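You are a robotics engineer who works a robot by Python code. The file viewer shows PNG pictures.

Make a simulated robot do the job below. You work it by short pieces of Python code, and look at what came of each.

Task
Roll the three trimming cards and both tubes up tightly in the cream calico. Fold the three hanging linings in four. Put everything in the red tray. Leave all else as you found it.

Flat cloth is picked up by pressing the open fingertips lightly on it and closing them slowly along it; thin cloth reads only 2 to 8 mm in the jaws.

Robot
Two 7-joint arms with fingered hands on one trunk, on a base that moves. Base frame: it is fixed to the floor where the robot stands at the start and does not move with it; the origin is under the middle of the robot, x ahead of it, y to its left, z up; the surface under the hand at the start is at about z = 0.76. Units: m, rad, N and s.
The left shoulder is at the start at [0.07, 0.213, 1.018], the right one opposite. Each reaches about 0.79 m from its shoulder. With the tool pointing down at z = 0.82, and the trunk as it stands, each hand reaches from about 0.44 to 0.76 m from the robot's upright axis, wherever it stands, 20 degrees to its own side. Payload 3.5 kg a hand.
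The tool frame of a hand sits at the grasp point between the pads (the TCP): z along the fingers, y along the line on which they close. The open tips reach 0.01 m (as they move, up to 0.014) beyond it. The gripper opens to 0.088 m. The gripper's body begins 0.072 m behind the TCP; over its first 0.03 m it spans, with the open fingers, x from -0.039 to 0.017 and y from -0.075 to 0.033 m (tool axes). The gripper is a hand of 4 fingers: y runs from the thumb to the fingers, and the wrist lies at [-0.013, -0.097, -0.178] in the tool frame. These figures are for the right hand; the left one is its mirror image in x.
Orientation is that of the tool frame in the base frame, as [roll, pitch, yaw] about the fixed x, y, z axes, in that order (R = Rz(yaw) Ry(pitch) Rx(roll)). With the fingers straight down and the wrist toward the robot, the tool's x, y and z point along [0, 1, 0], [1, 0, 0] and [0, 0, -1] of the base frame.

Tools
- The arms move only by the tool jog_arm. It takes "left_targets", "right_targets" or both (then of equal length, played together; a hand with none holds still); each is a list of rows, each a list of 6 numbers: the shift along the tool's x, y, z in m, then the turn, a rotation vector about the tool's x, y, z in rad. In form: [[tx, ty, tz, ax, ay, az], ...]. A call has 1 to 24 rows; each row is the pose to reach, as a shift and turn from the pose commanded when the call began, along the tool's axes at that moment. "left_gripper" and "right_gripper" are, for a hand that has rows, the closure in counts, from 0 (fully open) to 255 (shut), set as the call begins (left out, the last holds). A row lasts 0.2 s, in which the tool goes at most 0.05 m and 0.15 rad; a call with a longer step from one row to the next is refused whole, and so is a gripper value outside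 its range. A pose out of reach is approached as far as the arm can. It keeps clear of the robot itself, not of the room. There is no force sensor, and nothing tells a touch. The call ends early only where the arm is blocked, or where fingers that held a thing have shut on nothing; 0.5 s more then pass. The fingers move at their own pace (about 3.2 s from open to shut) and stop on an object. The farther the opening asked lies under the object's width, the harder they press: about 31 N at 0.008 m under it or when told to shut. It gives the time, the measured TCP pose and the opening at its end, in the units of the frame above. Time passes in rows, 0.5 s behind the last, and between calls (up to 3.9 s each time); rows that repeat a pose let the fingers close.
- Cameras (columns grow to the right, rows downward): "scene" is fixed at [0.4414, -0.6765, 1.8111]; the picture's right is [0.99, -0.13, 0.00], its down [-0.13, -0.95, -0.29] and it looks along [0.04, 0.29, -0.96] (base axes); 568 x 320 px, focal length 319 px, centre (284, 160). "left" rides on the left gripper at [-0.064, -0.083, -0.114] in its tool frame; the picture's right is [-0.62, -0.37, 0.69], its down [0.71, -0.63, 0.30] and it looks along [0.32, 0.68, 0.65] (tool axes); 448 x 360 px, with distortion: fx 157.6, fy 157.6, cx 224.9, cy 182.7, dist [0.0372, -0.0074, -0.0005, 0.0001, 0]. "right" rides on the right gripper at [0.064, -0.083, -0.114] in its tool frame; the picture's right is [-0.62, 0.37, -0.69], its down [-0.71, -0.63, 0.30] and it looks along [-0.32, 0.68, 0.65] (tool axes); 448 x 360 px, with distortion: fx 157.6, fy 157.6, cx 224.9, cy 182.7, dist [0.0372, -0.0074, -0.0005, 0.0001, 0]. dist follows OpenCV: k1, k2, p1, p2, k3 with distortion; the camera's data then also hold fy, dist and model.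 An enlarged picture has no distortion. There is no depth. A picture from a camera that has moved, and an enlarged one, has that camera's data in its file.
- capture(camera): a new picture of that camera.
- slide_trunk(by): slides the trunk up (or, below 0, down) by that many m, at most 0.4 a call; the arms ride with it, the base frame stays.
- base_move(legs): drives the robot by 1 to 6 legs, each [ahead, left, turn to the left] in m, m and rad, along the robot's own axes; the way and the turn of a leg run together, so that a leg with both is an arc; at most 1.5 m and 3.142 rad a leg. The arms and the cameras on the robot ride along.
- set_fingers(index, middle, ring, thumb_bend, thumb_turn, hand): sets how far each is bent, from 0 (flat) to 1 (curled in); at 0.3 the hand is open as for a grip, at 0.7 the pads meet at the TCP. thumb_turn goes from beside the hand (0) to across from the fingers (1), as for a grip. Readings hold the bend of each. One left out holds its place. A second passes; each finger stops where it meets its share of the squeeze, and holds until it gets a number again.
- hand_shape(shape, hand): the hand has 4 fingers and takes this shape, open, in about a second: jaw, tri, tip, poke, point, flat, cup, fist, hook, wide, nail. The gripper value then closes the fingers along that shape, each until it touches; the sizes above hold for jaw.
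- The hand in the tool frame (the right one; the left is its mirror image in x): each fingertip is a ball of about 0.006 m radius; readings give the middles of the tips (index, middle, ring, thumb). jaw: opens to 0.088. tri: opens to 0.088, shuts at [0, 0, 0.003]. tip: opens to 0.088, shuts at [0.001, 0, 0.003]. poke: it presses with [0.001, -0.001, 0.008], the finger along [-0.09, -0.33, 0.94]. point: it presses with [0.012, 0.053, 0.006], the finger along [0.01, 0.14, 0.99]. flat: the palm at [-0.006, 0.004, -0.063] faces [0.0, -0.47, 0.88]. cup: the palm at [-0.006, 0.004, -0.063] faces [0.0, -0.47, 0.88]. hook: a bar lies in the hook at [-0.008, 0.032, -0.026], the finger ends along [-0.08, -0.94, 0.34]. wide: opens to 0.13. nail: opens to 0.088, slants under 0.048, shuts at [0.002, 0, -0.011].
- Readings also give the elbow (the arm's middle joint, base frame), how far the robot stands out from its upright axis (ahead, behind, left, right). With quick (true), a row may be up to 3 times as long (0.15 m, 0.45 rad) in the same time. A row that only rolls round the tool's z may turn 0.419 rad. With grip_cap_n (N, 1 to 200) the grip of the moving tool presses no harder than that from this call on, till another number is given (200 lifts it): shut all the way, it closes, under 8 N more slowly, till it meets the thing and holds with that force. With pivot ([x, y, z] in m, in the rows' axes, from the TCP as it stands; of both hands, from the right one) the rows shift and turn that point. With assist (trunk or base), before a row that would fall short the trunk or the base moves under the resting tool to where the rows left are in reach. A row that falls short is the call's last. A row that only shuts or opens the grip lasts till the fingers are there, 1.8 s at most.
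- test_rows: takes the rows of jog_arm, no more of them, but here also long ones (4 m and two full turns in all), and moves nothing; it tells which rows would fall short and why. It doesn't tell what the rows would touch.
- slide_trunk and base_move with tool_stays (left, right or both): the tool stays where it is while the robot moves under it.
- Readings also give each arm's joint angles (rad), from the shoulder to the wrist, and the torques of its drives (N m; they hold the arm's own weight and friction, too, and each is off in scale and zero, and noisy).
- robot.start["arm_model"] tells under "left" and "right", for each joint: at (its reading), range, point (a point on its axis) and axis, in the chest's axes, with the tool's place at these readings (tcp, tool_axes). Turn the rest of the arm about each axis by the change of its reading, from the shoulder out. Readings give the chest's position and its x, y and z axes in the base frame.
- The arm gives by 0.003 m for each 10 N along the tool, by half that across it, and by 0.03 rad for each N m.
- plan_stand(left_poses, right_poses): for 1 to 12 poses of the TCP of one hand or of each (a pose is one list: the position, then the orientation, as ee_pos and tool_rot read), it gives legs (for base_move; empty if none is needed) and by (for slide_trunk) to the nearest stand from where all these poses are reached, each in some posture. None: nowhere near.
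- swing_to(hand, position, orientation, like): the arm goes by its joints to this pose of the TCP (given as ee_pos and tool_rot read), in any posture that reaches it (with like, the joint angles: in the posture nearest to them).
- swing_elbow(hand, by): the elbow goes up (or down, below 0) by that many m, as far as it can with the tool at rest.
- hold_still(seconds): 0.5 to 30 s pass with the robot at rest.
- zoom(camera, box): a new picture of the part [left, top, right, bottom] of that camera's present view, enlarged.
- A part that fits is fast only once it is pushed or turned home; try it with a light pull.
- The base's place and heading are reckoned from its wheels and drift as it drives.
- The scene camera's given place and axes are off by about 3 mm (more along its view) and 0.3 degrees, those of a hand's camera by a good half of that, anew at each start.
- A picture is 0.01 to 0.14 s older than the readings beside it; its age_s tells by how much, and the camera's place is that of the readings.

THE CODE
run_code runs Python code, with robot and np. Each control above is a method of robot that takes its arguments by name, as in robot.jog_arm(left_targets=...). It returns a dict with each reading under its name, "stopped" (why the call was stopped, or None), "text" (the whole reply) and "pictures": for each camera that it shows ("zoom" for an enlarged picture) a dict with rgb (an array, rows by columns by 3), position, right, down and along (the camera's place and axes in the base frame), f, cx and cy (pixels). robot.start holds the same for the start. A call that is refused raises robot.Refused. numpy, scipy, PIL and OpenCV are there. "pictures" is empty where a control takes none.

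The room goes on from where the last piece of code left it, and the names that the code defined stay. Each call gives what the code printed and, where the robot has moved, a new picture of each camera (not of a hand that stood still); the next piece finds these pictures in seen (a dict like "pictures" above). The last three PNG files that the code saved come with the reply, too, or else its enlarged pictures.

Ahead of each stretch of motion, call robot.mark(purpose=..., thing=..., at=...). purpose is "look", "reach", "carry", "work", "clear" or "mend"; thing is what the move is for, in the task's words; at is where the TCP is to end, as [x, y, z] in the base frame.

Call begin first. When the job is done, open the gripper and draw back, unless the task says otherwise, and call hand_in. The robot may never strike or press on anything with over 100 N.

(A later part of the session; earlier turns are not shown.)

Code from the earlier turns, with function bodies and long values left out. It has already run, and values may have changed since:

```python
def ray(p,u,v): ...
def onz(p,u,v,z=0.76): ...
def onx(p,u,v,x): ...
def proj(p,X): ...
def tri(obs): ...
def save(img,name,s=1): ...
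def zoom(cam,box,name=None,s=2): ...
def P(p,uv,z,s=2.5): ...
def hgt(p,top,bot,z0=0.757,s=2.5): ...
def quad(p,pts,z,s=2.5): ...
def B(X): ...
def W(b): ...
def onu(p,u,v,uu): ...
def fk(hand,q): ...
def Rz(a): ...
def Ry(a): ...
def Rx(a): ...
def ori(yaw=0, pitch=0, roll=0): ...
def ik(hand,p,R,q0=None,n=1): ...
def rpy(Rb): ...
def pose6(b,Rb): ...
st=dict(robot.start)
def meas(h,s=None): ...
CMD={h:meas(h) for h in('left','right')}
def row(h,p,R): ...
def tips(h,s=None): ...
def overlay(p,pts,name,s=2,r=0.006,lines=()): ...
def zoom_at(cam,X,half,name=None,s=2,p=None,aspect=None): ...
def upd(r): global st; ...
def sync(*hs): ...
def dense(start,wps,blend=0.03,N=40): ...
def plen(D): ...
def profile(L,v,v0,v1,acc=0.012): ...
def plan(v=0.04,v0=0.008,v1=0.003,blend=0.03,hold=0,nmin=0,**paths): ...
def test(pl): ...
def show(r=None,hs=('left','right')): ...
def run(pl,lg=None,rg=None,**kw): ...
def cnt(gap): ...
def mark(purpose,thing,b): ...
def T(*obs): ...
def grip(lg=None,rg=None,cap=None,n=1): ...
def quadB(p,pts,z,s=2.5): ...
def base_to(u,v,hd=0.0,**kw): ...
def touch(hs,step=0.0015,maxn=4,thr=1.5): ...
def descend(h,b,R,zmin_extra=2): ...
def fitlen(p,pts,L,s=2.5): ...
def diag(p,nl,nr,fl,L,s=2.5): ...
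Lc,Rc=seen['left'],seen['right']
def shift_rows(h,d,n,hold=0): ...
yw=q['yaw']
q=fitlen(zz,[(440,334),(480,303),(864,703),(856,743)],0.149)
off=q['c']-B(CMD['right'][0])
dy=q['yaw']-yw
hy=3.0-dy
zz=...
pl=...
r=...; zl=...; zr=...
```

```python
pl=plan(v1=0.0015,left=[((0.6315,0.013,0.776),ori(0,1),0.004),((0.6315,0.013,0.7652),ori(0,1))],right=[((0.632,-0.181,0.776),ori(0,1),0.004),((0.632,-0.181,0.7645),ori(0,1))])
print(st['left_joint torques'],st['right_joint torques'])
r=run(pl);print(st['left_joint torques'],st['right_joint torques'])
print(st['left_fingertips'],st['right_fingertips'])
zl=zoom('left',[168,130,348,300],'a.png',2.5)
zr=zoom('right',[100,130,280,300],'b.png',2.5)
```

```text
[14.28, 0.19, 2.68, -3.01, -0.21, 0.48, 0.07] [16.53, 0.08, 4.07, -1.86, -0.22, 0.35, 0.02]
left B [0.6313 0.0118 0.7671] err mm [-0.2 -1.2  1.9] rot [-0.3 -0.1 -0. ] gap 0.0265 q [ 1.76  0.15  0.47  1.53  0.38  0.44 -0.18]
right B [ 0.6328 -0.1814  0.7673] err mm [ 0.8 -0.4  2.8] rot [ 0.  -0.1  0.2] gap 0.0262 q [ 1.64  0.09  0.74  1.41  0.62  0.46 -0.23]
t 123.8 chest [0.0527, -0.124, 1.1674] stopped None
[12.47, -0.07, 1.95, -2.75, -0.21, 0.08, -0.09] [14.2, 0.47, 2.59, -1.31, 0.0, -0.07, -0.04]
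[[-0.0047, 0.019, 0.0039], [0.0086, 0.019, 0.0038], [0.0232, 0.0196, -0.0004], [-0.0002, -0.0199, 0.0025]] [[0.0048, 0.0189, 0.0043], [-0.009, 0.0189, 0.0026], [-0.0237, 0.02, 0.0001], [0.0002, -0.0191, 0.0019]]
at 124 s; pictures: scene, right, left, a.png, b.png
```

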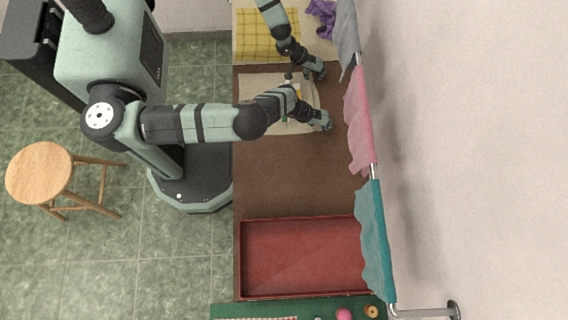

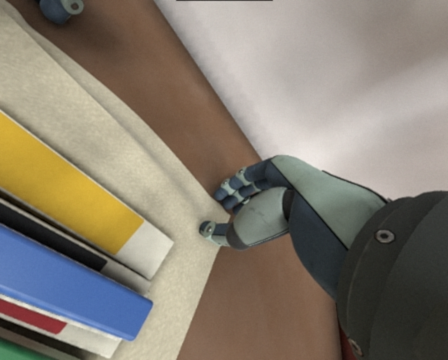

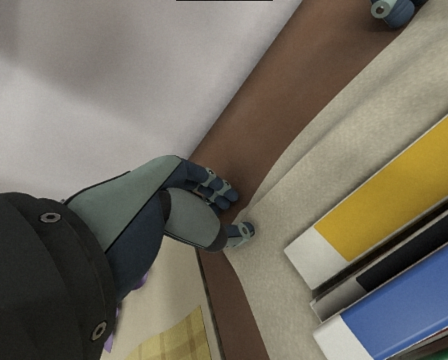

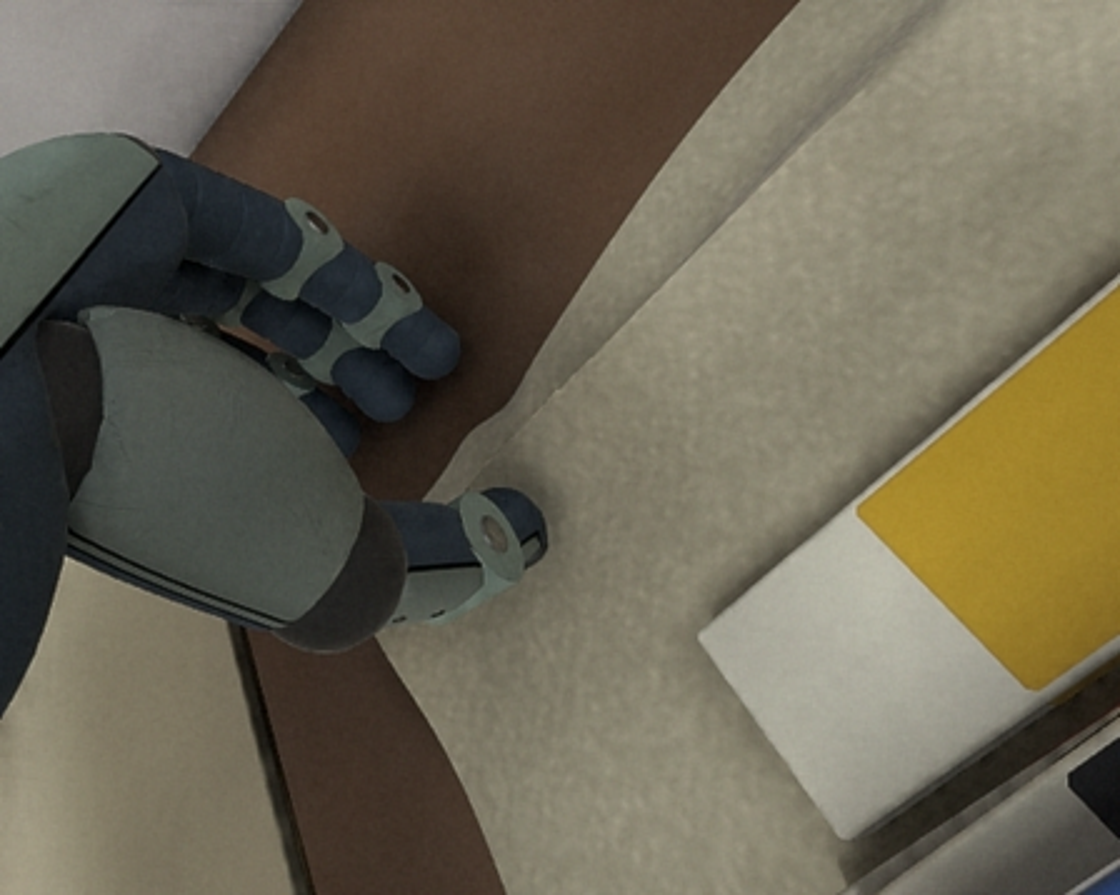

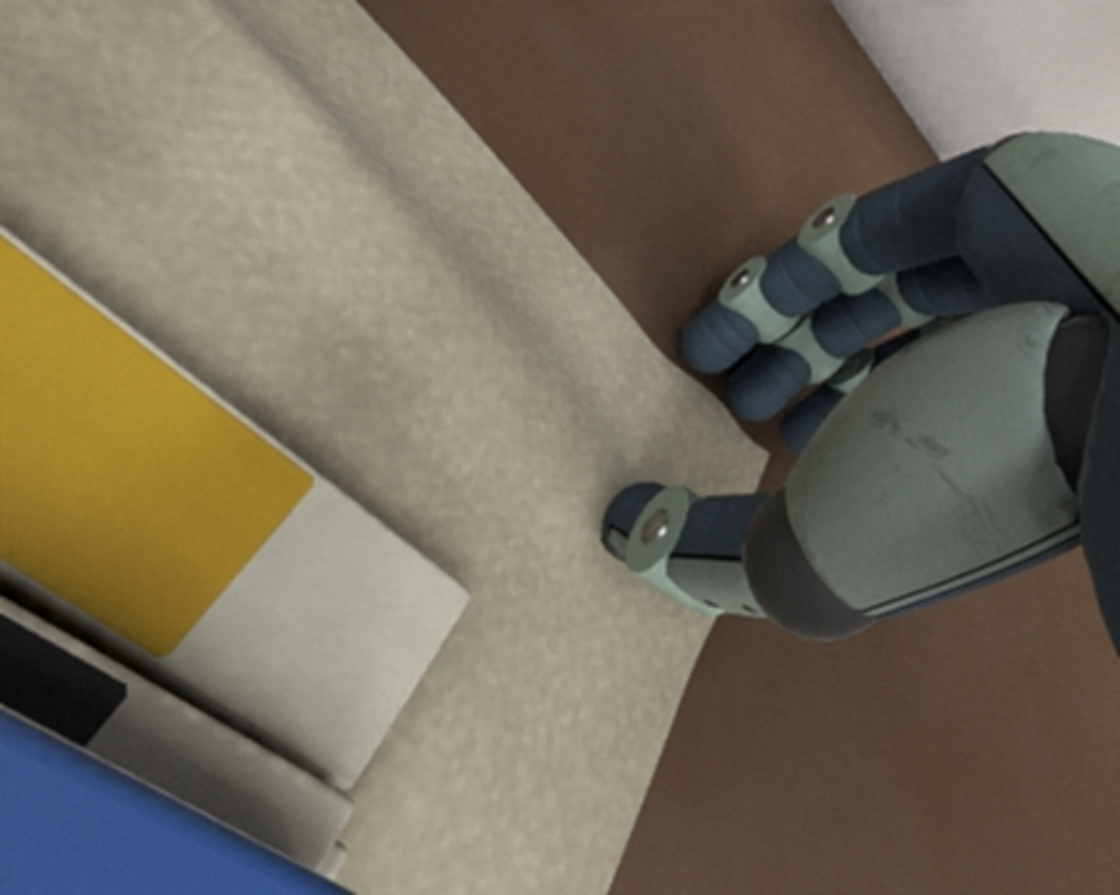

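```python
mark('work','cream calico',(0.535,0.013,0.80))
pl={'left':shift_rows('left',(-0.008,0,0),6,3),'right':shift_rows('right',(-0.008,0,0),6,3)}
r=run(pl,lg=255,rg=255,grip_cap_n=20)
print(st['left_fingertips'],st['right_fingertips'])
zl=zoom('left',[188,150,308,260],'a.png',2.5)
zr=zoom('right',[140,150,260,260],'b.png',2.5)
```

```text
left B [0.6244 0.012  0.768 ] err mm [ 0.9 -1.   2.8] rot [-0.3 -0.1 -0. ] gap 0.0 q [ 1.77  0.15  0.47  1.57  0.39  0.46 -0.17]
right B [ 0.6258 -0.1814  0.7664] err mm [ 1.8 -0.4  1.9] rot [ 0.1 -0.3  0.1] gap 0.0 q [ 1.64  0.1   0.74  1.44  0.62  0.49 -0.21]
t 125.8 chest [0.0531, -0.124, 1.1672] stopped None
[[-0.005, 0.0015, 0.0033], [0.006, 0.0003, 0.0042], [0.0223, -0.0011, 0.0003], [-0.0011, -0.0106, 0.0032]] [[0.0046, -0.0011, 0.0014], [-0.0075, -0.0025, 0.002], [-0.0232, -0.0015, 0.0002], [-0.0017, -0.0011, 0.001]]
at 126 s; pictures: scene, right, left, a.png, b.png
```

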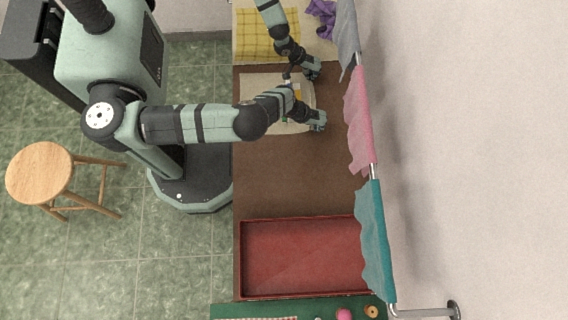

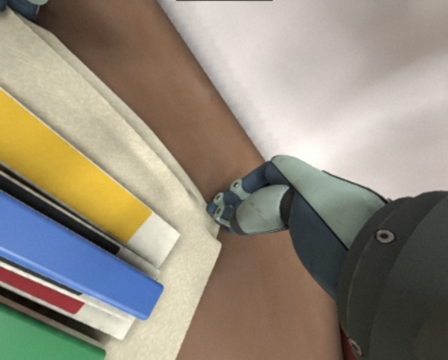

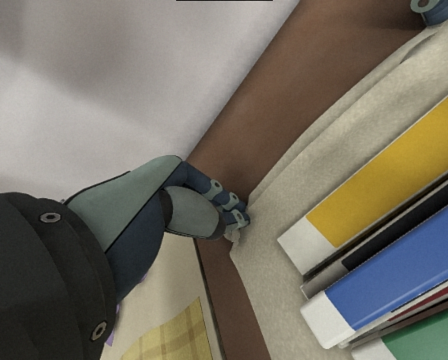

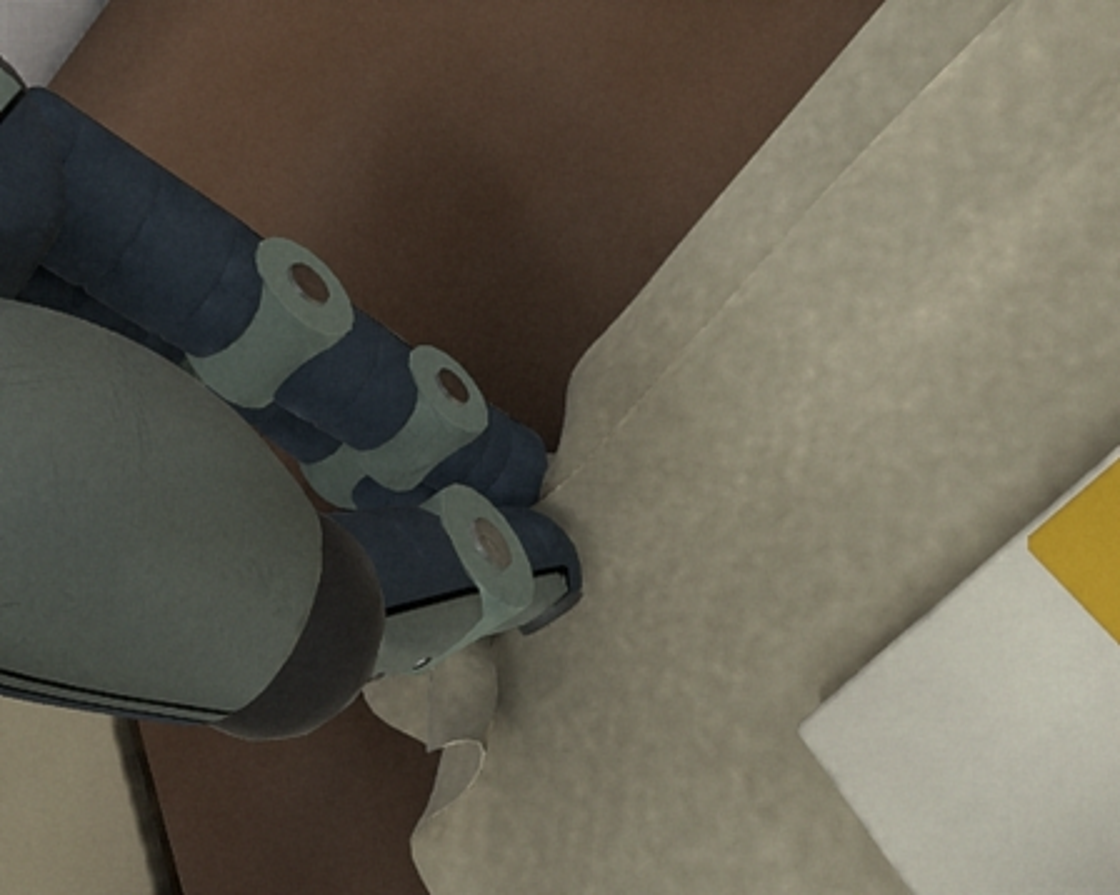

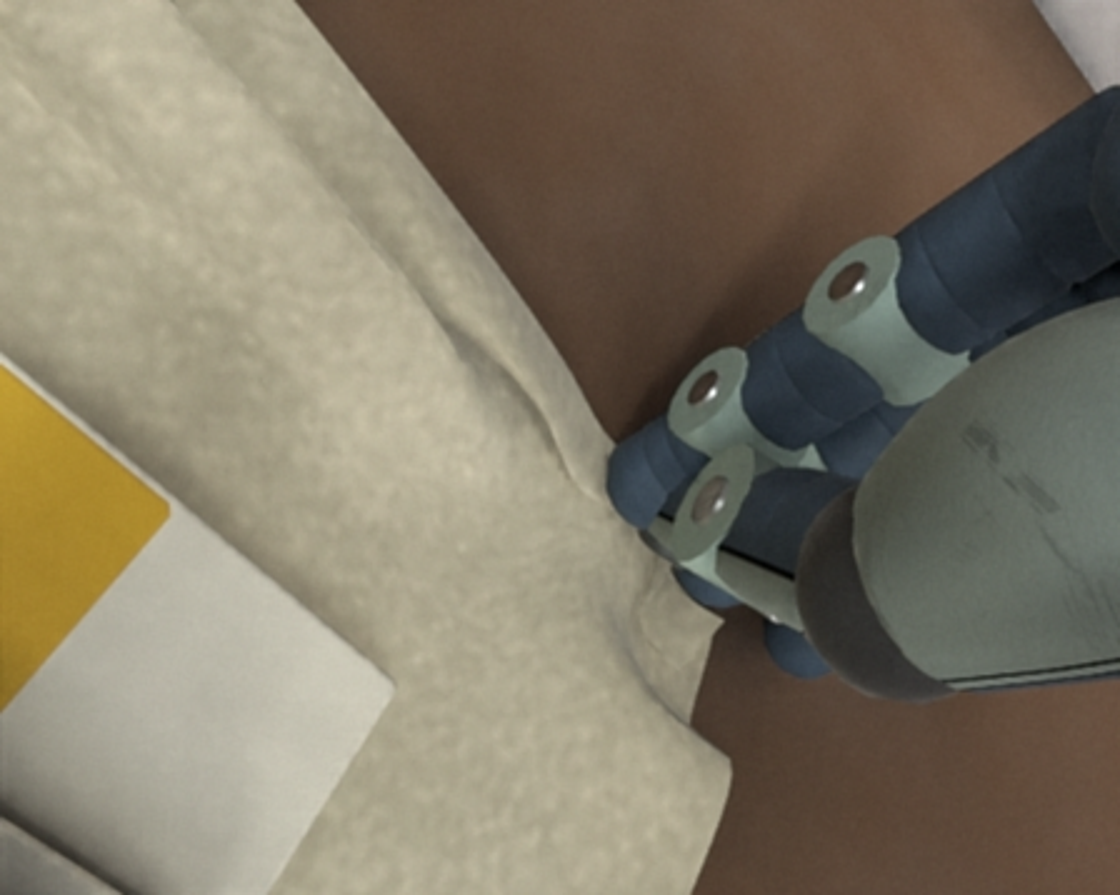

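```python
pl={'left':shift_rows('left',(-0.003,0,0.022),4),'right':shift_rows('right',(-0.003,0,0.023),4)}
r=run(pl)
print(st['left_fingertips'],st['right_fingertips'])
zl=zoom('left',[178,140,338,280],'a.png',2.5)
zr=zoom('right',[110,140,270,280],'b.png',2.5)
zs=zoom('scene',[265,60,345,139],'c.png',2)
```

```text
left B [0.6202 0.0116 0.7867] err mm [-0.3 -1.4 -0.5] rot [-0.2  0.  -0. ] gap 0.0 q [ 1.83  0.16  0.48  1.64  0.42  0.46 -0.15]
right B [ 0.6216 -0.1821  0.7871] err mm [ 0.6 -1.1 -0.4] rot [ 0.  -0.1  0.2] gap 0.0 q [ 1.7   0.12  0.76  1.52  0.67  0.49 -0.18]
t 127.1 chest [0.0542, -0.1242, 1.1673] stopped None
[[-0.005, 0.0015, 0.0033], [0.0059, 0.0012, 0.0032], [0.0223, -0.0011, 0.0003], [-0.0011, -0.0106, 0.0032]] [[0.0036, -0.0007, 0.0015], [-0.0085, -0.0005, 0.0018], [-0.0228, 0.0017, 0.0005], [-0.0026, 0.0005, -0.0009]]
at 127 s; pictures: scene, right, left, a.png, b.png, c.png
```

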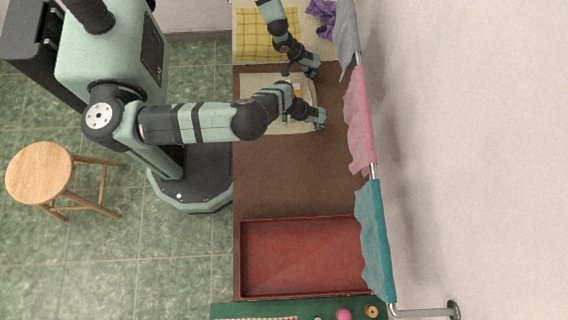

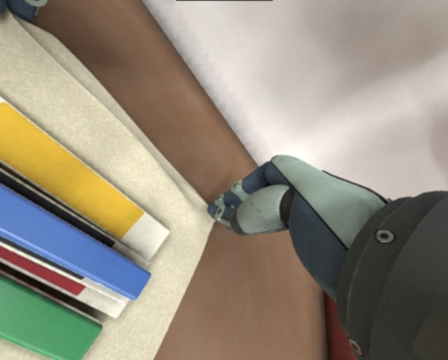

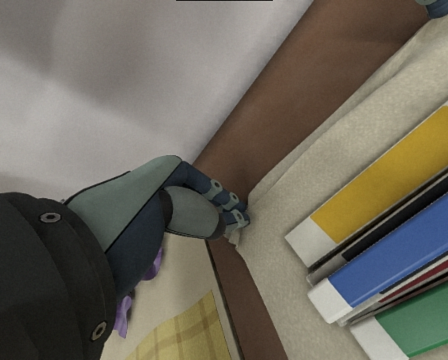

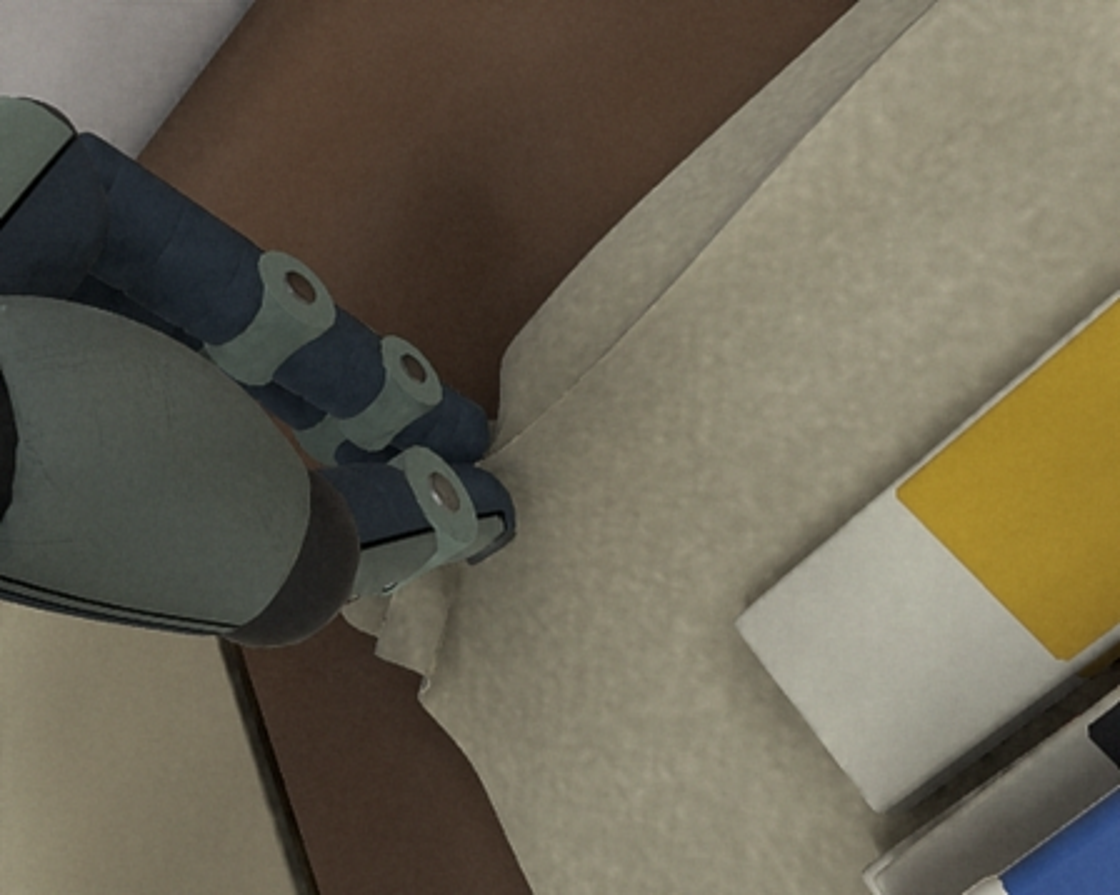

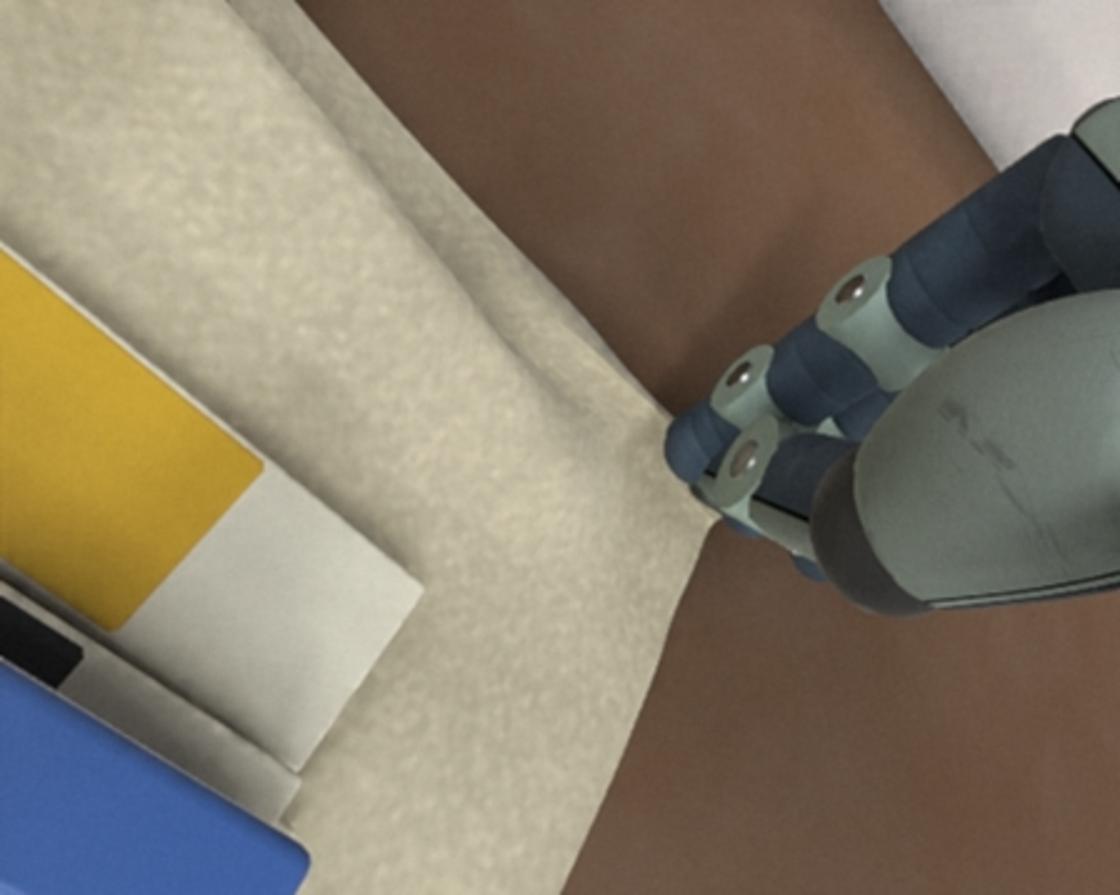

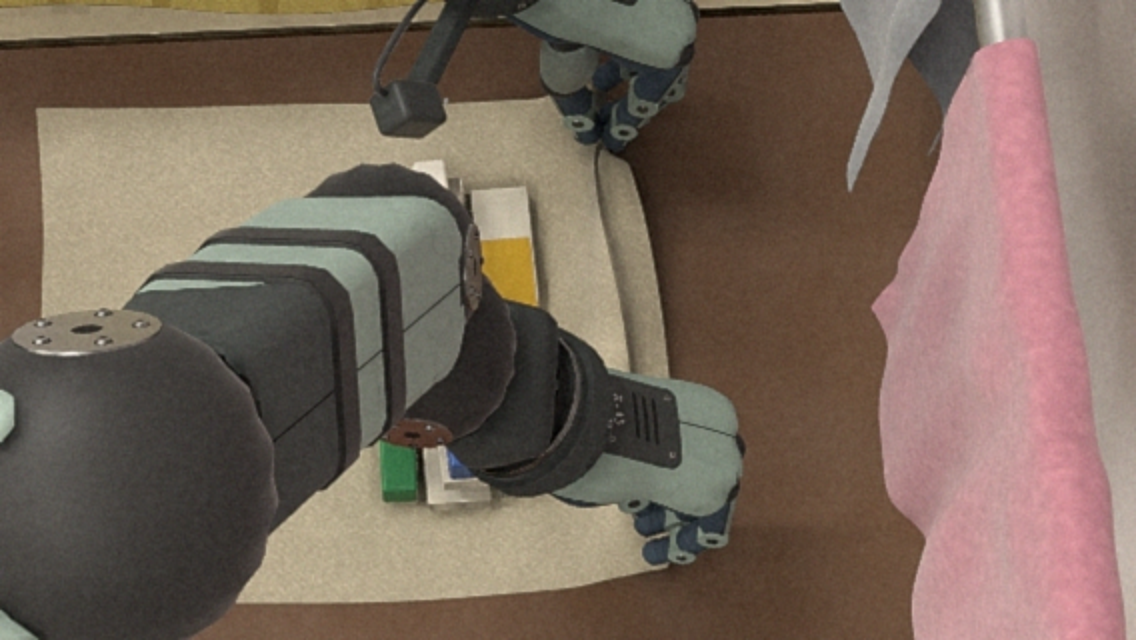

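```python
print(B(P(zs,(667,567),0.758,2)),B(P(zr,(718,520),0.758)),B(P(zr,(718,520),0.776)))
print('edge',B(P(zr,(668,418),0.758)),B(P(zr,(560,290),0.758)),B(P(zr,(300,0),0.758)))
z1=zoom('left',[380,0,448,60],'a.png',2)
z2=zoom('scene',[300,112,340,140],'b.png',2)
z3=zoom('right',[185,185,245,240],'c.png',2)
```

```text
[ 0.6361 -0.2065  0.758 ] [ 0.6337 -0.2025  0.758 ] [ 0.6213 -0.1916  0.776 ]
edge [ 0.6417 -0.1832  0.758 ] [ 0.6443 -0.1526  0.758 ] [ 0.6472 -0.091   0.758 ]
at 127 s; pictures: a.png, b.png, c.png
```

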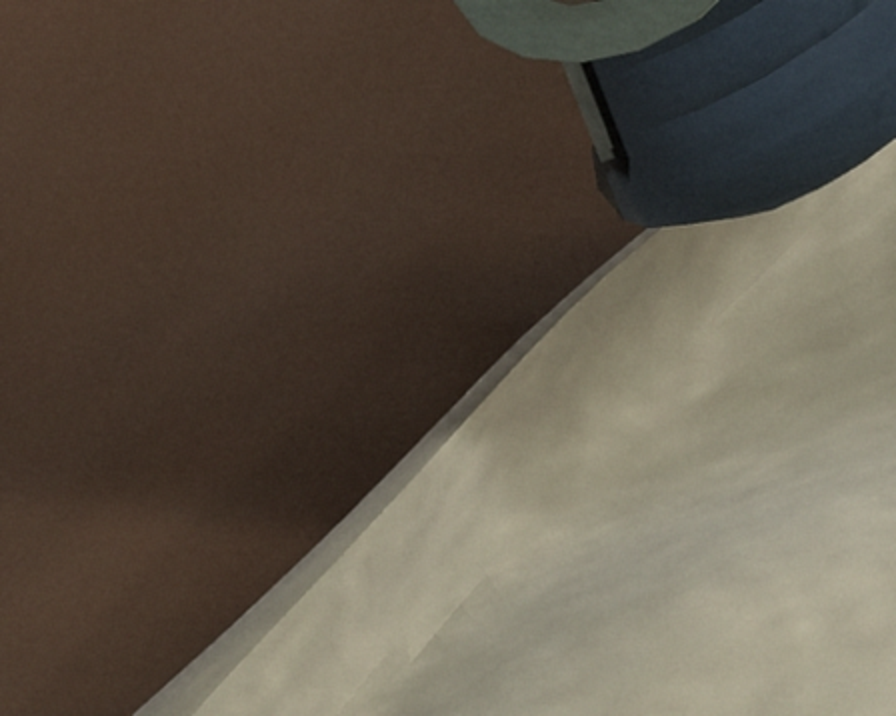

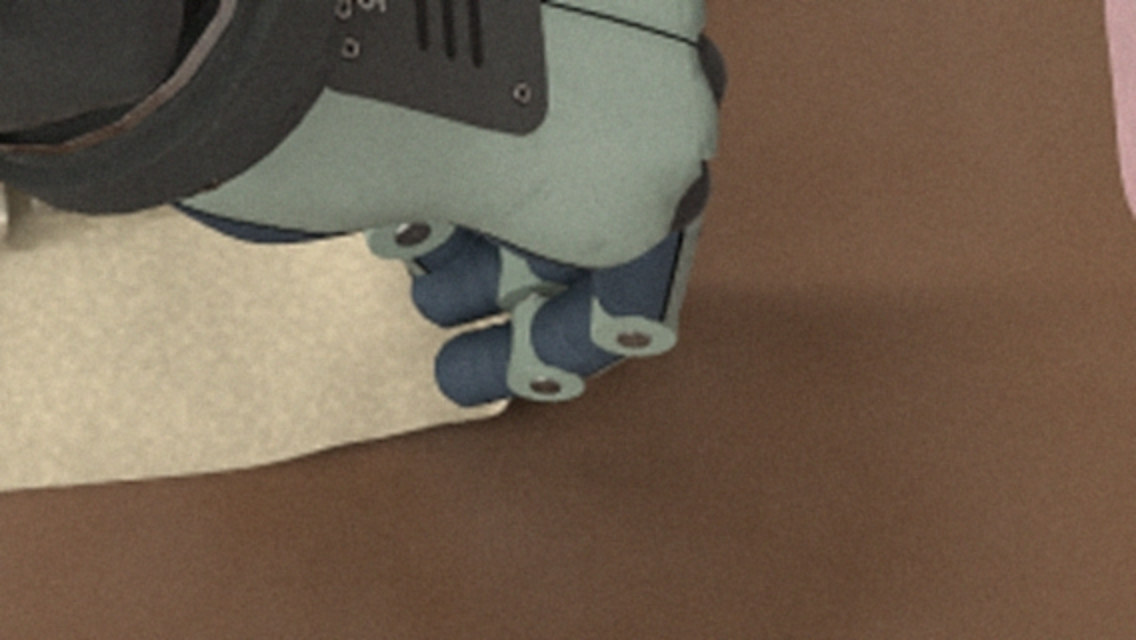

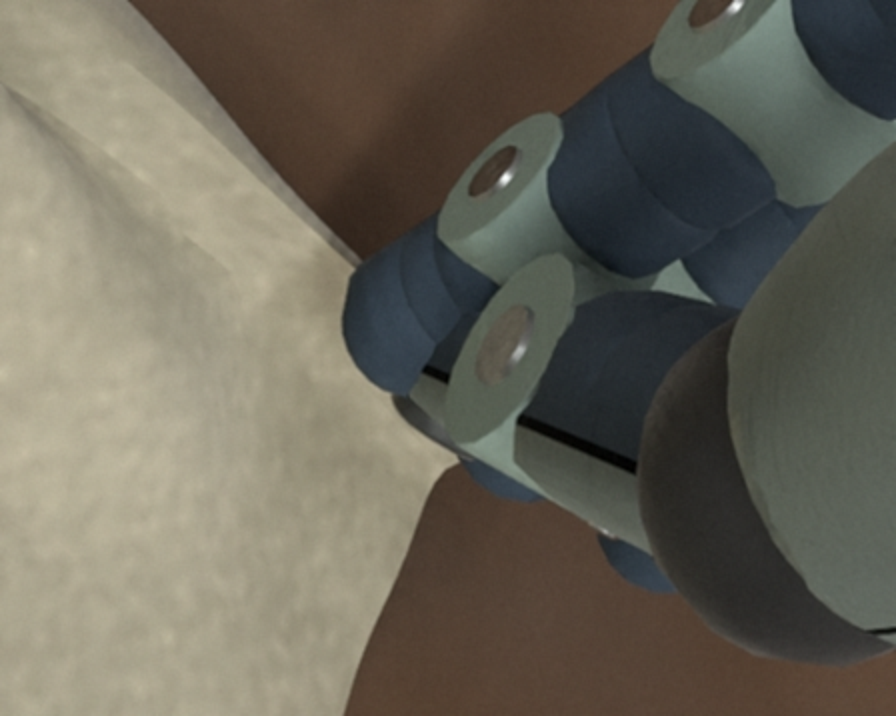

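```python
mark('mend','cream calico',(0.624,-0.179,0.767))
p,R=CMD['right']
pl=plan(v=0.006,v1=0.0015,right=[((0.6235,-0.179,0.786),ori(0,2),0.002),((0.6235,-0.179,0.7652),ori(0,2))])
pl['right']=[(p,R)]*6+pl['right']
r=run(pl,rg=cnt(0.043));print(st['right_fingertips'],st['right_joint torques'])
zr=zoom('right',[110,140,270,280],'b.png',2.5)
```

```text
right B [ 0.6246 -0.1795  0.7682] err mm [ 1.1 -0.5  3. ] rot [ 0.  -0.   0.2] gap 0.0435 q [ 1.65  0.09  0.74  1.46  0.63  0.51 -0.2 ]
t 130.6 chest [0.0532, -0.124, 1.167] stopped None
[[0.0045, 0.0284, 0.0031], [-0.0089, 0.0266, 0.0034], [-0.023, 0.0273, -0.0001], [-0.0009, -0.0286, 0.0031]] [13.45, -0.49, 2.89, -1.69, -0.01, 0.01, -0.06]
at 131 s; pictures: scene, right, b.png
```

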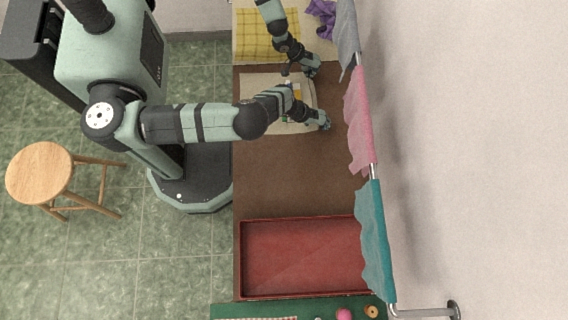

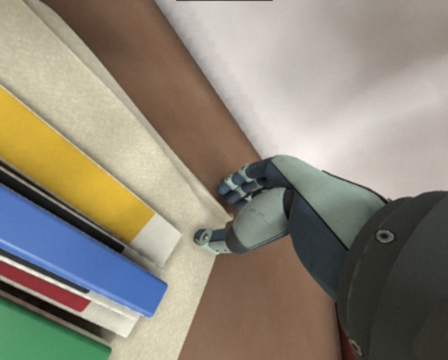

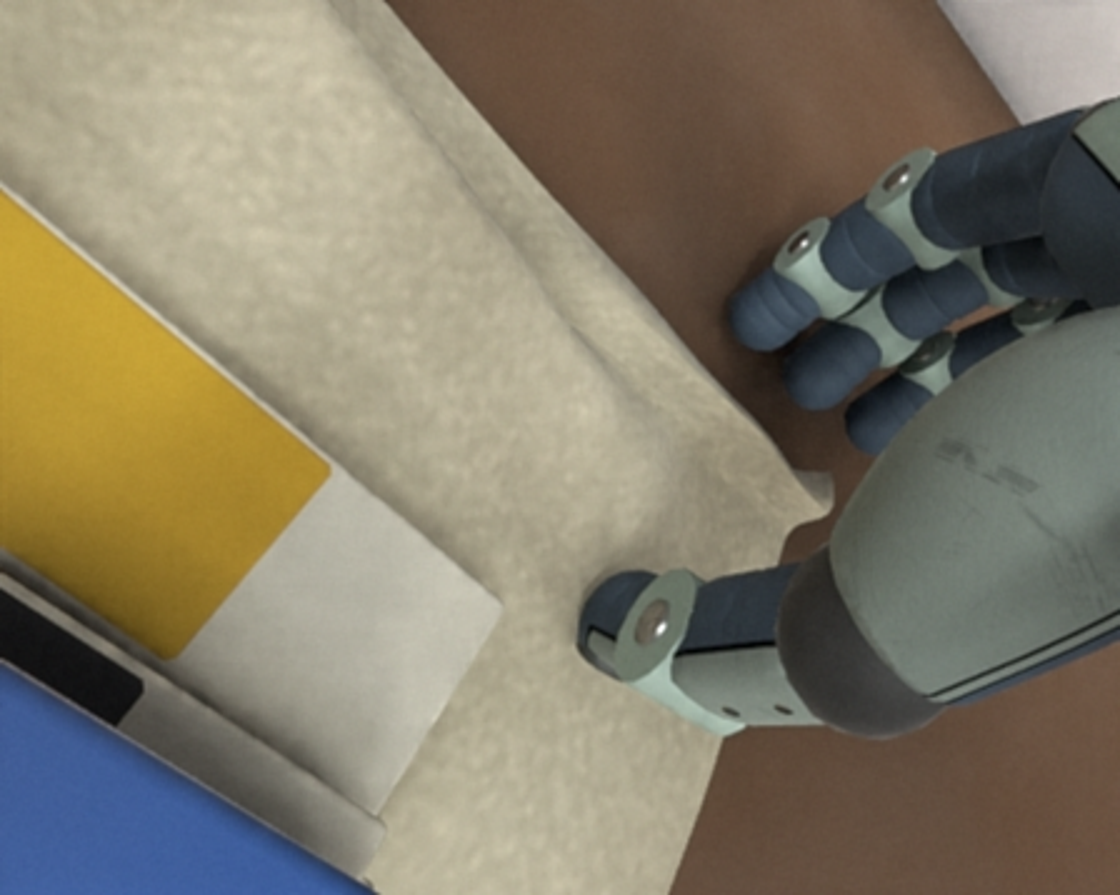

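```python
pl={'right':shift_rows('right',(-0.010,0,0.0005),9,3)}
r=run(pl,rg=255,grip_cap_n=8);print(st['right_fingertips'],st['right_bend'])
zr=zoom('right',[140,150,260,260],'b.png',2.5)
```

```text
right B [ 0.6143 -0.1794  0.7679] err mm [ 0.8 -0.4  2.2] rot [ 0.  -0.1  0.2] gap 0.0 q [ 1.66  0.1   0.74  1.5   0.64  0.54 -0.17]
t 133.0 chest [0.0533, -0.124, 1.1669] stopped None
[[0.0062, 0.0014, 0.0031], [-0.0091, -0.0002, 0.0032], [-0.0235, -0.001, 0.0009], [-0.0004, -0.0101, 0.003]] [0.71, 0.71, 0.72, 0.68, 1.0]
at 133 s; pictures: scene, right, b.png
```

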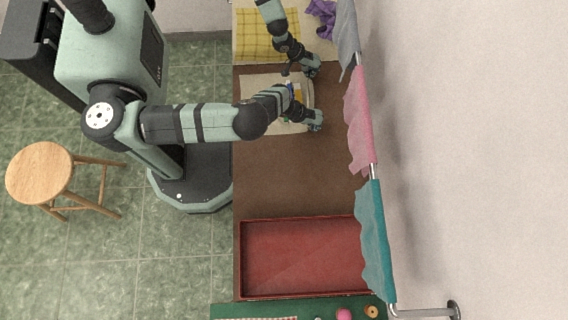

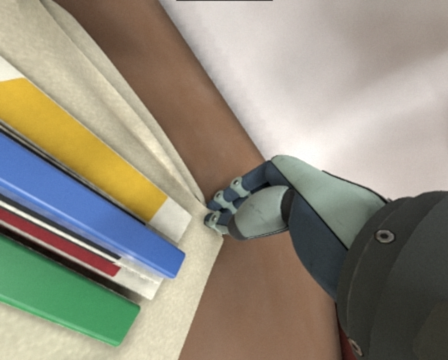

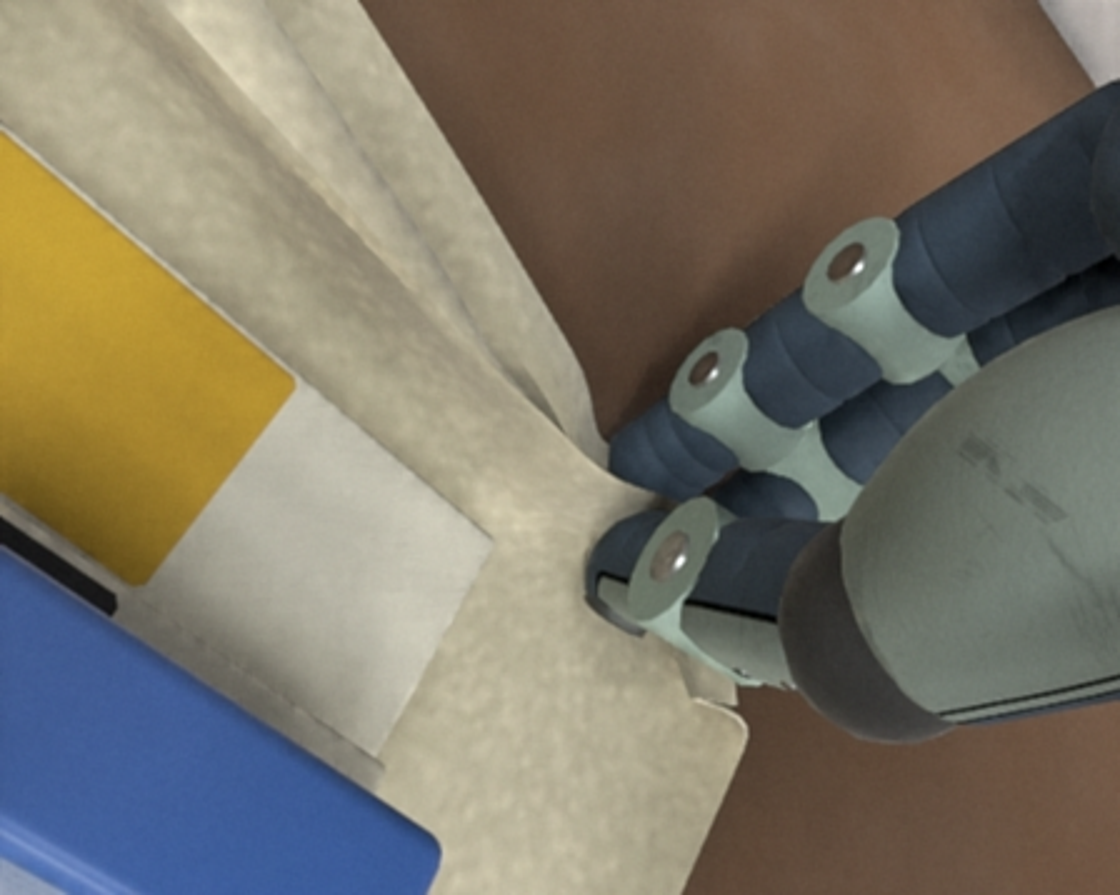

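```python
mark('work','cream calico',(0.52,0.013,0.80))
pl=plan(v=0.008,v0=0.004,left=[((0.612,0.014,0.803),ori(0,1),0.008),((0.594,0.015,0.822),ori(0,1))],right=[((0.617,-0.180,0.788),ori(0,1),0.01),((0.597,-0.182,0.814),ori(0,1))]);r=test(pl)
r=run(pl);print(st['left_fingertips'],st['right_fingertips'])
save(r['pictures']['left']['rgb'],'a.png',2.5);save(r['pictures']['right']['rgb'],'b.png',2.5)
zs=zoom('scene',[235,60,375,139],'c.png',2)
```

```text
8 rows: every row is in reach
left B [0.5938 0.0139 0.8223] err mm [-0.2 -1.1  0.3] rot [-0.3 -0.   0.1] gap 0.0 q [ 1.95  0.22  0.51  1.83  0.49  0.51 -0.1 ]
right B [ 0.5972 -0.1825  0.8141] err mm [ 0.2 -0.5  0.1] rot [ 0.1 -0.   0.3] gap 0.0 q [ 1.78  0.16  0.81  1.68  0.76  0.53 -0.1 ]
t 135.1 chest [0.0539, -0.124, 1.1673] stopped None
[[-0.0046, 0.0016, 0.0032], [0.0061, 0.0011, 0.0041], [0.0223, -0.0011, 0.0003], [-0.0011, -0.0106, 0.0032]] [[0.005, 0.001, 0.0028], [-0.0091, -0.0002, 0.0032], [-0.0235, -0.001, 0.0009], [-0.0003, -0.0092, 0.0036]]
Traceback (most recent call last):
  File "code68", line 5, in <module>
    save(r['pictures']['left']['rgb'],'a.png',2.5);save(r['pictures']['right']['rgb'],'b.png',2.5)
         ~~~~~~~~~~~~~^^^^^^^^
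KeyError: 'left'
at 135 s; pictures: scene, right, left
```

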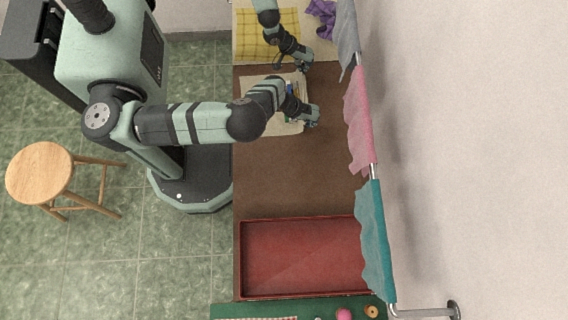

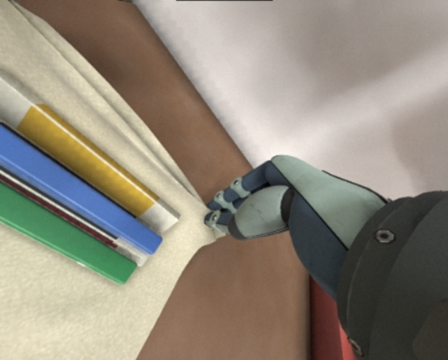

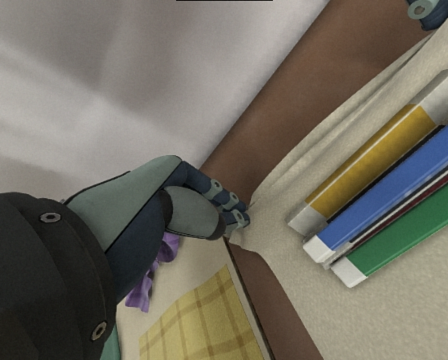

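```python
def both(sl=2.5):
    global Lc,Rc
    Lc=robot.capture(camera='left')['pictures']['left'];Rc=robot.capture(camera='right')['pictures']['right']
    save(Lc['rgb'],'a.png',sl);save(Rc['rgb'],'b.png',sl)
zl=zoom('left',[200,60,448,320],'a.png',2.5)
zr=zoom('right',[0,60,248,320],'b.png',2.5)
zs=zoom('scene',[235,60,375,139],'c.png',2)
```

```text
at 135 s; pictures: a.png, b.png, c.png
```

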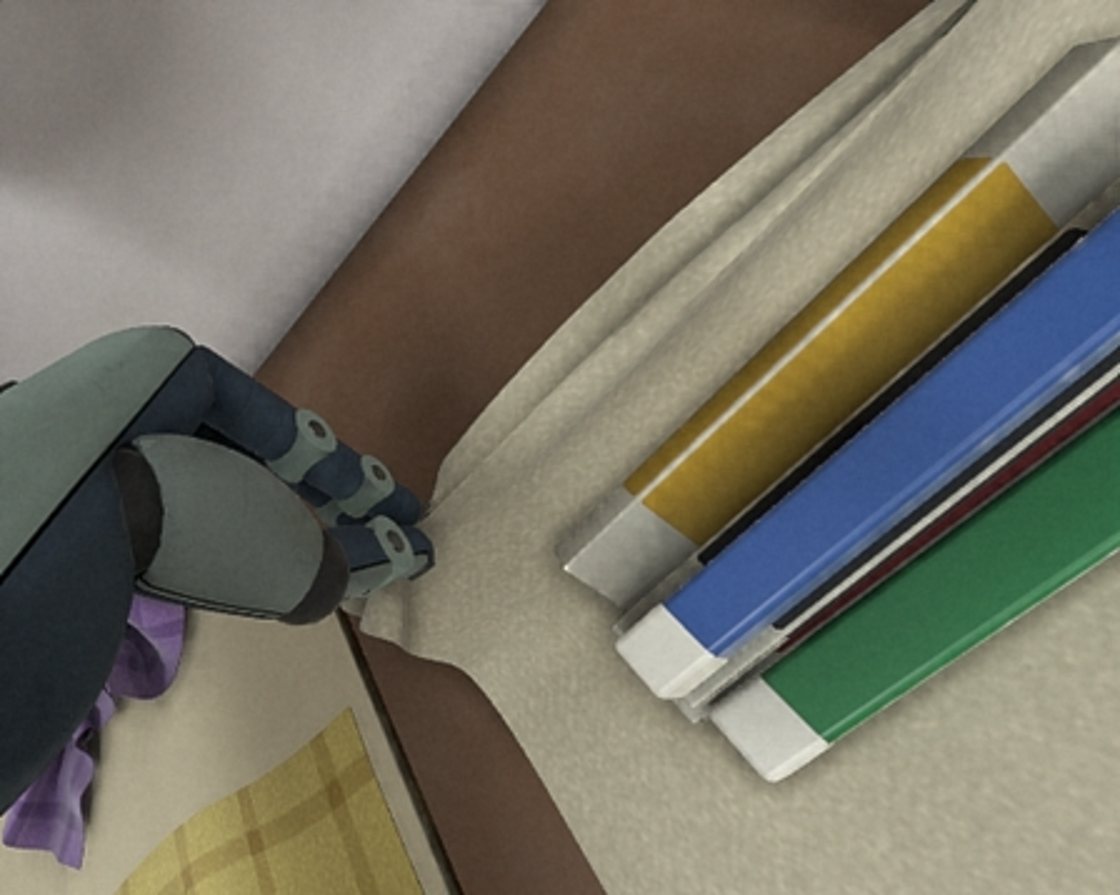

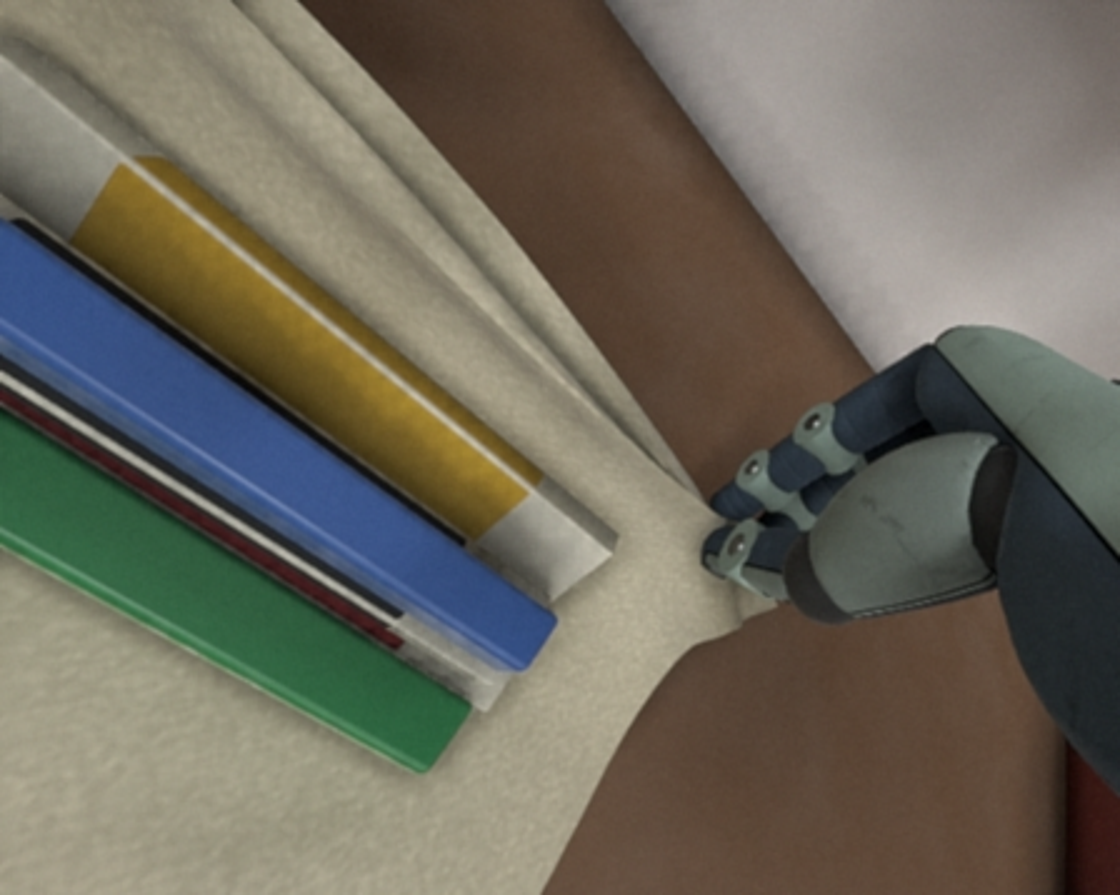

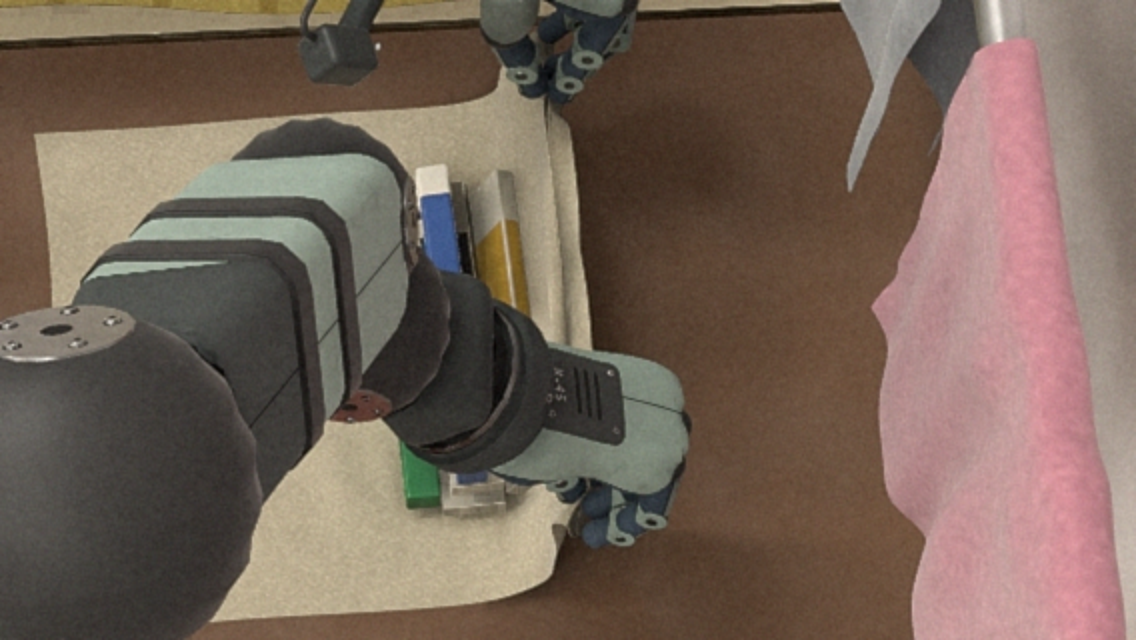

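```python
print('green R end',B(P(zs,(421,503),0.772,2)),'red',B(P(zs,(442,507),0.768,2)),B(P(zs,(505,503),0.768,2)),'blue L',B(P(zs,(432,166),0.789,2)),'NL',B(P(zs,(35,134),0.758,2)))
pl=plan(v=0.008,v0=0.004,left=[((0.565,0.014,0.826),ori(0,6),0.012),((0.537,0.013,0.814),ori(0,13),0.012),((0.520,0.013,0.799),ori(0,18))],right=[((0.582,-0.182,0.813),ori(0,6),0.012),((0.560,-0.182,0.808),ori(0,13),0.012),((0.543,-0.182,0.799),ori(0,18))]);r=test(pl)
if 'every row' in r['text']:
    r=run(pl);print(st['left_fingertips'],st['right_fingertips'])
    zl=zoom('left',[200,60,448,320],'a.png',2.5)
    zr=zoom('right',[0,60,248,320],'b.png',2.5)
    zs=zoom('scene',[235,60,375,139],'c.png',2)
```

```text
green R end [ 0.5293 -0.1771  0.772 ] red [ 0.5385 -0.1777  0.768 ] [ 0.5662 -0.1771  0.768 ] blue L [ 0.5419 -0.0212  0.789 ] NL [0.3604 0.023  0.758 ]
12 rows: every row is in reach
left B [0.5203 0.0119 0.7996] err mm [ 0.3 -1.1  0.6] rot [-0.3  0.  -0.4] gap 0.0 q [1.73 0.18 0.57 2.09 0.88 1.23 0.32]
right B [ 0.5438 -0.1825  0.7988] err mm [ 0.8 -0.5 -0.2] rot [0.3 0.2 0.2] gap 0.0 q [1.61 0.09 0.81 1.9  1.11 1.12 0.34]
t 138.0 chest [0.0534, -0.1241, 1.1668] stopped None
[[-0.0046, 0.0016, 0.0032], [0.0061, 0.0011, 0.0041], [0.0223, -0.0011, 0.0003], [-0.0008, -0.0088, 0.0034]] [[0.005, 0.001, 0.0028], [-0.0091, -0.0002, 0.0032], [-0.0235, -0.001, 0.0009], [-0.0003, -0.0092, 0.0036]]
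at 138 s; pictures: scene, right, left, a.png, b.png, c.png
```

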